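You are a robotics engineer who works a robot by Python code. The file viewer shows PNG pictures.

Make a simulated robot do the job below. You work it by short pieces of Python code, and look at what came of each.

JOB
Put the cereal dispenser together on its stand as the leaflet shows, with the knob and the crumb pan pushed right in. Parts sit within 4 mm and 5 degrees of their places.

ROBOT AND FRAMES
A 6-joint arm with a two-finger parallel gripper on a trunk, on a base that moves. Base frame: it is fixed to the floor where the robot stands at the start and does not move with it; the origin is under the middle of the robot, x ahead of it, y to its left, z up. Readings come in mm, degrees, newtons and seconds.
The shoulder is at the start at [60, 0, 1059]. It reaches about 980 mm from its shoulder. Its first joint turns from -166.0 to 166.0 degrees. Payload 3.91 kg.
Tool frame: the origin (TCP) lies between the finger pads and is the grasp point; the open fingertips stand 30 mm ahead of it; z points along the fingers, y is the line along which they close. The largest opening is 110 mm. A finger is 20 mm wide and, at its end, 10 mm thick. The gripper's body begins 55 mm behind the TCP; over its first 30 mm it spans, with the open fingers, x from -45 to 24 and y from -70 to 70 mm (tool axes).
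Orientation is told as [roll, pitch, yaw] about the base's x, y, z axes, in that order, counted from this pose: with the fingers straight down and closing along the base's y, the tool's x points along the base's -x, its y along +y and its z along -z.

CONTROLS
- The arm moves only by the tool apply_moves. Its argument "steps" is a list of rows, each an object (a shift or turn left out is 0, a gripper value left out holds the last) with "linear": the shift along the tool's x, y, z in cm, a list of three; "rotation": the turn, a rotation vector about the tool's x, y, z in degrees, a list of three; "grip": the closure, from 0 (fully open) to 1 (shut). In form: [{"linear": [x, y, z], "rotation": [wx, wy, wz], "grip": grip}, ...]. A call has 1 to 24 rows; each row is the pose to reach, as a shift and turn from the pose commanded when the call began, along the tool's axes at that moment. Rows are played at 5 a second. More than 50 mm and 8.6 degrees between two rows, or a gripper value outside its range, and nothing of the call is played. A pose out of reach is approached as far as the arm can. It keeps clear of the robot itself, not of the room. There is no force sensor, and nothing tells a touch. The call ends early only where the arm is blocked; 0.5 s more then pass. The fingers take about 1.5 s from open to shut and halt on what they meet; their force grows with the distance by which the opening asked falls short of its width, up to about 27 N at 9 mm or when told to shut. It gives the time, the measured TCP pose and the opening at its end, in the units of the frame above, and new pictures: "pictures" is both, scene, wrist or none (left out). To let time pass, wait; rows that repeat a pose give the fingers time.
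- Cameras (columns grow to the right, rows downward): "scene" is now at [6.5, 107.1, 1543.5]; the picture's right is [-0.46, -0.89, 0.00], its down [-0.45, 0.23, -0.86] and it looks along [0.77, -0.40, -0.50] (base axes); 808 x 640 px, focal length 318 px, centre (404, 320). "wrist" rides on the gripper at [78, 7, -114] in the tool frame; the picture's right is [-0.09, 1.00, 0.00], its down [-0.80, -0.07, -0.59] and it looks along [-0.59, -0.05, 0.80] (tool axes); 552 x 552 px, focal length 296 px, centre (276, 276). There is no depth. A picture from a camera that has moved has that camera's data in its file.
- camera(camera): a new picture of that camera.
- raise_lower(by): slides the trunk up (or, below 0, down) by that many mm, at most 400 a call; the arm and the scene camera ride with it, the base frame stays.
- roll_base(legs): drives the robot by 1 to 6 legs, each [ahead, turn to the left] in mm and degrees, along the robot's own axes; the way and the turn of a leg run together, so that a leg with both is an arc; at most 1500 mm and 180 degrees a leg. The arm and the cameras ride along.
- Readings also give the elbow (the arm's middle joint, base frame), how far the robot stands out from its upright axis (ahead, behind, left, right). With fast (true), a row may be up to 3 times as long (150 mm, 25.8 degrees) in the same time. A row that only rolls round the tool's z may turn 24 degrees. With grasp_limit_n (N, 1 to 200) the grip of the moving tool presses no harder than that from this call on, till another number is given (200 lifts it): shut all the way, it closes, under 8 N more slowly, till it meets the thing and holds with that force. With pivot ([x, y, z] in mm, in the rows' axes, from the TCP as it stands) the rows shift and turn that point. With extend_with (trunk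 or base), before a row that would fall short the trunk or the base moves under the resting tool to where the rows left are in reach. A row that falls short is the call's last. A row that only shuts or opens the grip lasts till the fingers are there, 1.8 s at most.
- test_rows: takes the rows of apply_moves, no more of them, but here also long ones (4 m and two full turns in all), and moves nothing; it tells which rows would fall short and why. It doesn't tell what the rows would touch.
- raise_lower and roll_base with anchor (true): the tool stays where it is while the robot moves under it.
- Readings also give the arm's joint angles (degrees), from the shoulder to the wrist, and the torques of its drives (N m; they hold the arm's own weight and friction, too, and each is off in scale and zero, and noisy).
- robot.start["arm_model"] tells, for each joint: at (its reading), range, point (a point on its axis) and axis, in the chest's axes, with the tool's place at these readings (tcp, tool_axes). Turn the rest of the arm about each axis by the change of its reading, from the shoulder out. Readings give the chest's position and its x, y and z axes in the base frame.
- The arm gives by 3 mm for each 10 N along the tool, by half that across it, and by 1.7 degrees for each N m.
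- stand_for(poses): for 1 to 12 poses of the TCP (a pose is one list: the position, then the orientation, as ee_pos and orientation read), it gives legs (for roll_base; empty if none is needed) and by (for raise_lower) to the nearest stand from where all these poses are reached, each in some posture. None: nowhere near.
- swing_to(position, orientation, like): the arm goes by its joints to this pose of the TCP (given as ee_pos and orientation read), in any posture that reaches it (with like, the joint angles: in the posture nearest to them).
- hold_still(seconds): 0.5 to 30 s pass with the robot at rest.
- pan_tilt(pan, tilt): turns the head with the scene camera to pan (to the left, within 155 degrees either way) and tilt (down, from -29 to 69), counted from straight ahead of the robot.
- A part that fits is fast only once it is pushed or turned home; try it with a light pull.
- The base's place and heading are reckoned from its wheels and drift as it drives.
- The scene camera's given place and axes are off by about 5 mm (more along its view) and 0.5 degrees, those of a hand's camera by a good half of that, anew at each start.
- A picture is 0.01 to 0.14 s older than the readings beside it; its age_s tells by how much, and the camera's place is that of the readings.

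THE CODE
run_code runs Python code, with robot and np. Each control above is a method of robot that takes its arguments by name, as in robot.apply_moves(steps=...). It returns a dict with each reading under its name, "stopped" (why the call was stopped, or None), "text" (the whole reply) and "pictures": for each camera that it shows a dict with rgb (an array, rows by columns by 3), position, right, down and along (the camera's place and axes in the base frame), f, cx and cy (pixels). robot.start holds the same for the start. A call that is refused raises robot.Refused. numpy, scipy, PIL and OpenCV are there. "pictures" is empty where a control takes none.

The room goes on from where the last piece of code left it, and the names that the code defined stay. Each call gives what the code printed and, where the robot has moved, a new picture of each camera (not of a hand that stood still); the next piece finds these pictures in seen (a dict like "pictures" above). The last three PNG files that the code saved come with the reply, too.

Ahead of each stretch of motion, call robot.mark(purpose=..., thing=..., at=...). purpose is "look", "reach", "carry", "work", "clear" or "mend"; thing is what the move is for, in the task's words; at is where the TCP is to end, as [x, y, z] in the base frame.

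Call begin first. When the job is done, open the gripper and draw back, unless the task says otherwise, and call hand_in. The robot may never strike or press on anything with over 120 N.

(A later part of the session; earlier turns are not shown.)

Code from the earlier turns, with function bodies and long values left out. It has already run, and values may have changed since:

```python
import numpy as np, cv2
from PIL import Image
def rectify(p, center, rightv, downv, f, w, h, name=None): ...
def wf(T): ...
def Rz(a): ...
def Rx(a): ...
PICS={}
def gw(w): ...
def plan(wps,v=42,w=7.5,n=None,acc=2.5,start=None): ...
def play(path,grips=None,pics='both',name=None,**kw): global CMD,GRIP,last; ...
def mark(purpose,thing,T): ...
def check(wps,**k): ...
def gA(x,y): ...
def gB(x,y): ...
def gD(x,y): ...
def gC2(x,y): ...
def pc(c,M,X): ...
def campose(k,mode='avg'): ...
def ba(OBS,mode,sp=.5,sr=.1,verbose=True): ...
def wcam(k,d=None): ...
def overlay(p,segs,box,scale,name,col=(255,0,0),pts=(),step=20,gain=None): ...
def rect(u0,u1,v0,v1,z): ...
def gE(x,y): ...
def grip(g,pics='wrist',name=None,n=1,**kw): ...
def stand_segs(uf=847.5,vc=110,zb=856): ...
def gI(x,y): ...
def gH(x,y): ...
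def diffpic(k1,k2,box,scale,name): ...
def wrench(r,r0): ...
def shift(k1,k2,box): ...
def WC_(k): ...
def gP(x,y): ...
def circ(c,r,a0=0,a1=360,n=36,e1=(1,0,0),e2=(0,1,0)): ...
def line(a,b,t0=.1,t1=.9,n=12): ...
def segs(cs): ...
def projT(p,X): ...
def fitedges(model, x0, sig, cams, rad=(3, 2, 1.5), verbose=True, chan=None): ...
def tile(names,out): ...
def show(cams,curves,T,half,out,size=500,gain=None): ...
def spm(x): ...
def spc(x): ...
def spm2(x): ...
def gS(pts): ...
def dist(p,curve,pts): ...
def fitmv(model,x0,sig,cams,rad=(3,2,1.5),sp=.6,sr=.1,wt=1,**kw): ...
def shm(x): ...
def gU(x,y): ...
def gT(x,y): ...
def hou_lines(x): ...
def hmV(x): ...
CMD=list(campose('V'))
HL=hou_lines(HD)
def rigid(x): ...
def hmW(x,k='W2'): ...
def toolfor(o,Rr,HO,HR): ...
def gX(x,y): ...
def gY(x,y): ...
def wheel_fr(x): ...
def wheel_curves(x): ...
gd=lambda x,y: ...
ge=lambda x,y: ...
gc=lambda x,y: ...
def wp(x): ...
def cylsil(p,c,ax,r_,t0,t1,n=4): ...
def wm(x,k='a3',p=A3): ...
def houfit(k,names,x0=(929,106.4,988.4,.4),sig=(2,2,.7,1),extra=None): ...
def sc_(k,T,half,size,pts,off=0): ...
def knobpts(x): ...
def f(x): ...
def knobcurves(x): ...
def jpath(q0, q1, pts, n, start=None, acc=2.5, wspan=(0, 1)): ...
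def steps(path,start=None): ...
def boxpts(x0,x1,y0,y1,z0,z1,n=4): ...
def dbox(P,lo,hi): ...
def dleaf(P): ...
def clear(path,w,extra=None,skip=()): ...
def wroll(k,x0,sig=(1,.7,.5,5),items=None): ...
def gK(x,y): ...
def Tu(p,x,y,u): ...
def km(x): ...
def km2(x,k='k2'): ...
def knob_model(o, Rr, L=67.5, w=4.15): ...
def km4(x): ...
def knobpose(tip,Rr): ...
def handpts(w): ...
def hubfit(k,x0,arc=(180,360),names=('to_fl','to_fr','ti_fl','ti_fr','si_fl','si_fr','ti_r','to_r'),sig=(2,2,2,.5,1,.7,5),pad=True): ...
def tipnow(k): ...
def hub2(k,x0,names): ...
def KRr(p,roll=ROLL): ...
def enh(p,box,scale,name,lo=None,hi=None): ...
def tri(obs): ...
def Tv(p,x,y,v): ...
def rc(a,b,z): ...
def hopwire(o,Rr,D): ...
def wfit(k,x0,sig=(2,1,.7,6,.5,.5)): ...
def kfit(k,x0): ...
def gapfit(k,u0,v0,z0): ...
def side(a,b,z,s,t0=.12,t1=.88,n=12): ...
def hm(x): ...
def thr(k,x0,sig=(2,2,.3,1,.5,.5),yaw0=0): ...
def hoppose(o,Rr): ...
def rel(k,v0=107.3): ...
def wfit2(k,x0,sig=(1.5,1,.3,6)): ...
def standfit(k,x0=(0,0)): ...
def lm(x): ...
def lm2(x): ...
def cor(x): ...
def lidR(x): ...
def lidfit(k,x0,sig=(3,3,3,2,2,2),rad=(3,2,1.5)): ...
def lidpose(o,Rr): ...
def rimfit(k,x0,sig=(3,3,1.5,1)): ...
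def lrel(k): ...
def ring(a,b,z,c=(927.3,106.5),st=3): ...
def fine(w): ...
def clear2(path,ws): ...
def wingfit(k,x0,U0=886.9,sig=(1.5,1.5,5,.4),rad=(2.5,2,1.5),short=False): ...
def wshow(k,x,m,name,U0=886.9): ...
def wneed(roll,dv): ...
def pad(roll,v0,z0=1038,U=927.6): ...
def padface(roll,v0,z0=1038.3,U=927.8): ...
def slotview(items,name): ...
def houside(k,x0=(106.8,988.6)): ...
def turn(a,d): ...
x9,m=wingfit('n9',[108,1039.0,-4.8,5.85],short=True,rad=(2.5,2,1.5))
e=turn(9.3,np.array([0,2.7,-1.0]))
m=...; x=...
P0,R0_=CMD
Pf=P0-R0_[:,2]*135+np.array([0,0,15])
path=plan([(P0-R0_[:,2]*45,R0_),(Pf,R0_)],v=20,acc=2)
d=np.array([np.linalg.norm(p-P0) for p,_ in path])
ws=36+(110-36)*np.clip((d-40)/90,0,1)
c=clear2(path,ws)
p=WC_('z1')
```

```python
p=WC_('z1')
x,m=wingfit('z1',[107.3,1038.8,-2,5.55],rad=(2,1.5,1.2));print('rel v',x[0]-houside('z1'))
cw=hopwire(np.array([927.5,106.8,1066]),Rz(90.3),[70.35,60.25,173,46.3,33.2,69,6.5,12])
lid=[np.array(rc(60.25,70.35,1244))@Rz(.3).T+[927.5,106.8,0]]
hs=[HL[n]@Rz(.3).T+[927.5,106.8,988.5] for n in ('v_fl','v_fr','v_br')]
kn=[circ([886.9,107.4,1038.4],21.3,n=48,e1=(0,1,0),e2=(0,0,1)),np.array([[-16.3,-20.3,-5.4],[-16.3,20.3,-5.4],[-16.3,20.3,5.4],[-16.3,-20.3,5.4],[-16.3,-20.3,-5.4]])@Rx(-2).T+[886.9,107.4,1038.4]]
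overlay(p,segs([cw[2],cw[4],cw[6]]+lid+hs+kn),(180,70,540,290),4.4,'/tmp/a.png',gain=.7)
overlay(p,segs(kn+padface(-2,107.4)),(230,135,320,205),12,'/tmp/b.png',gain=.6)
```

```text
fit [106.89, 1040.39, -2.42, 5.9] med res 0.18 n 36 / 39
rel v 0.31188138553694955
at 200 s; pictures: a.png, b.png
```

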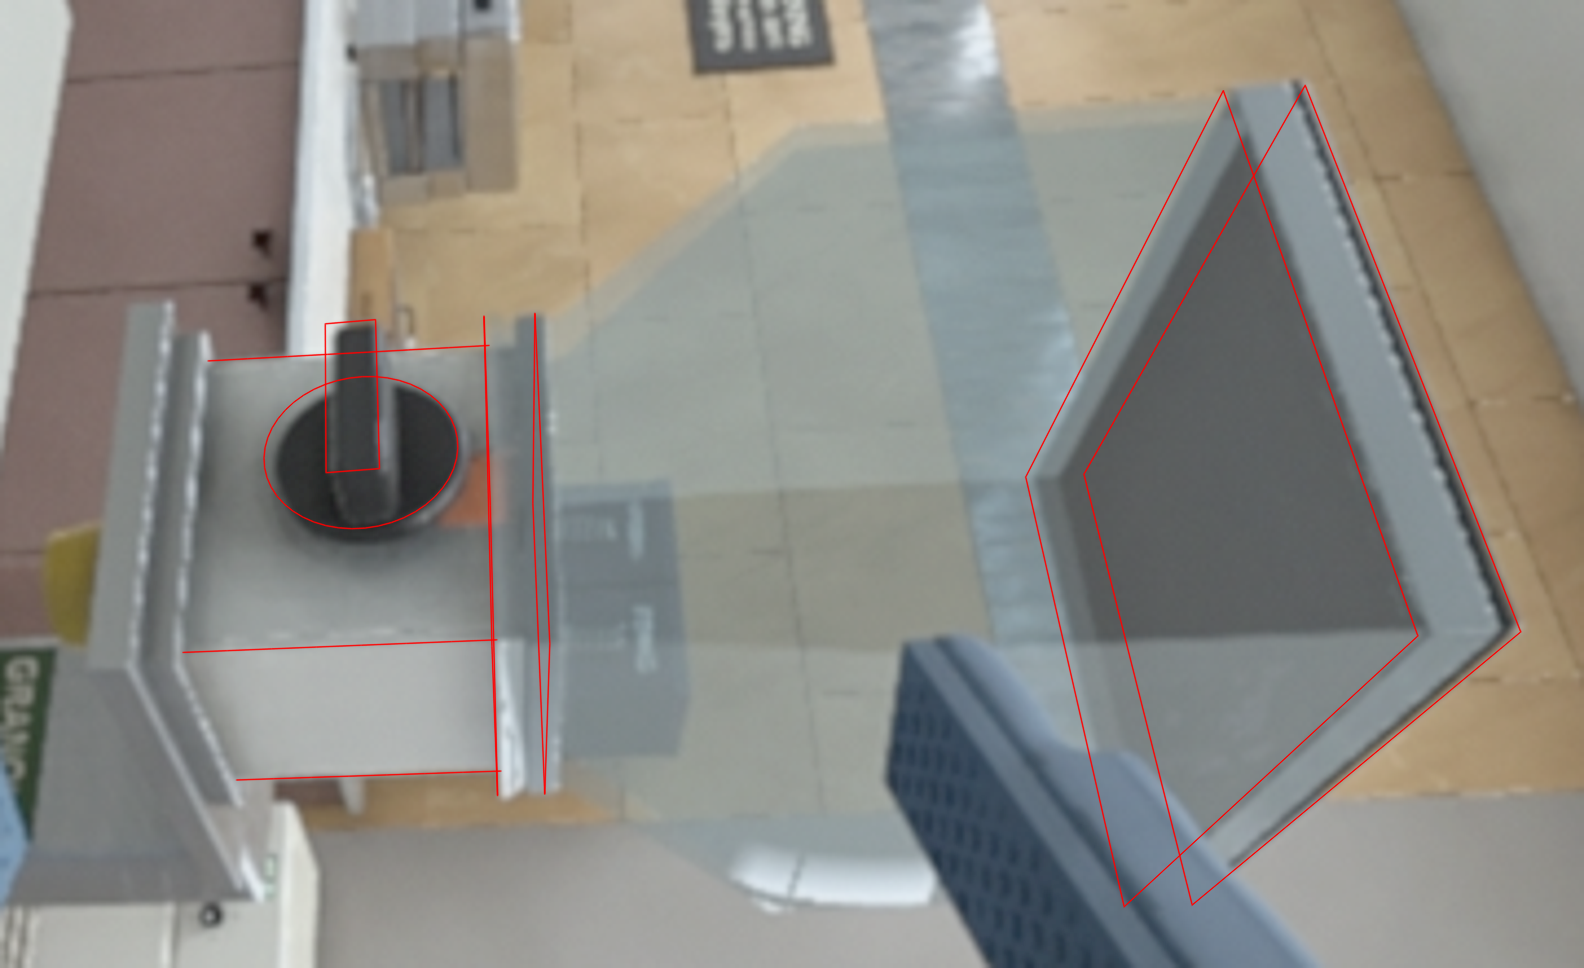

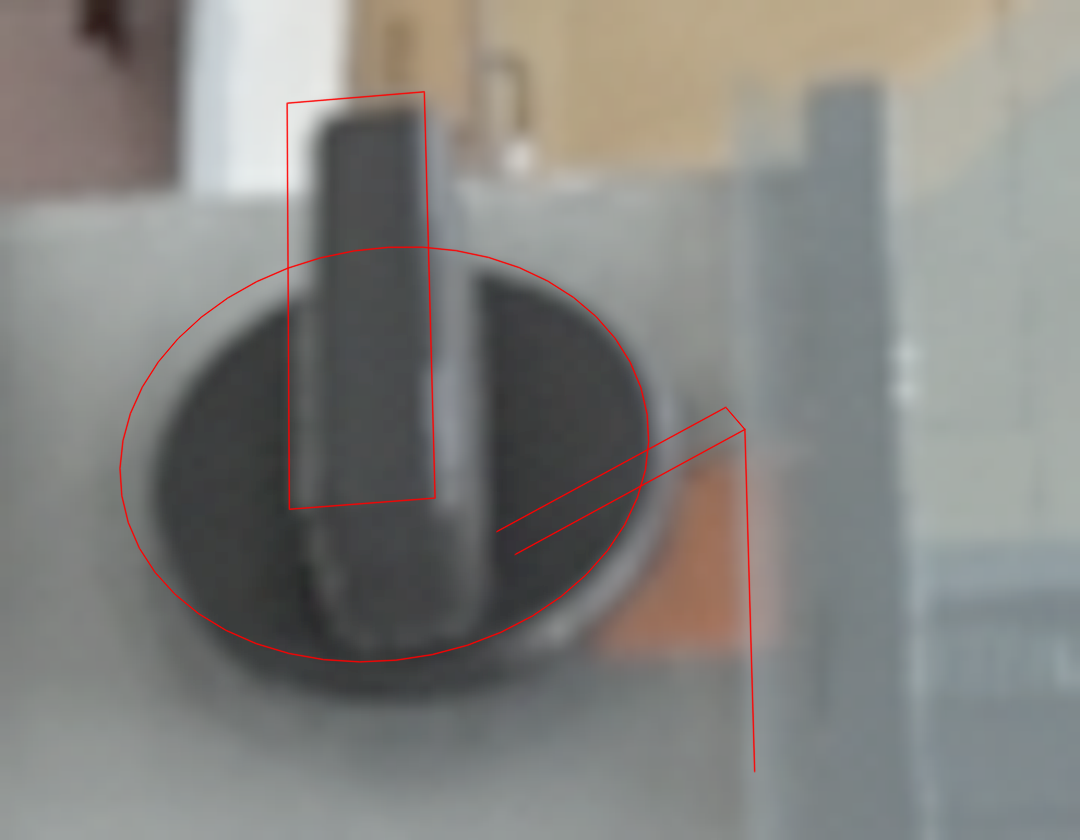

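Request:
hand_in()

```text
Handed in.
```

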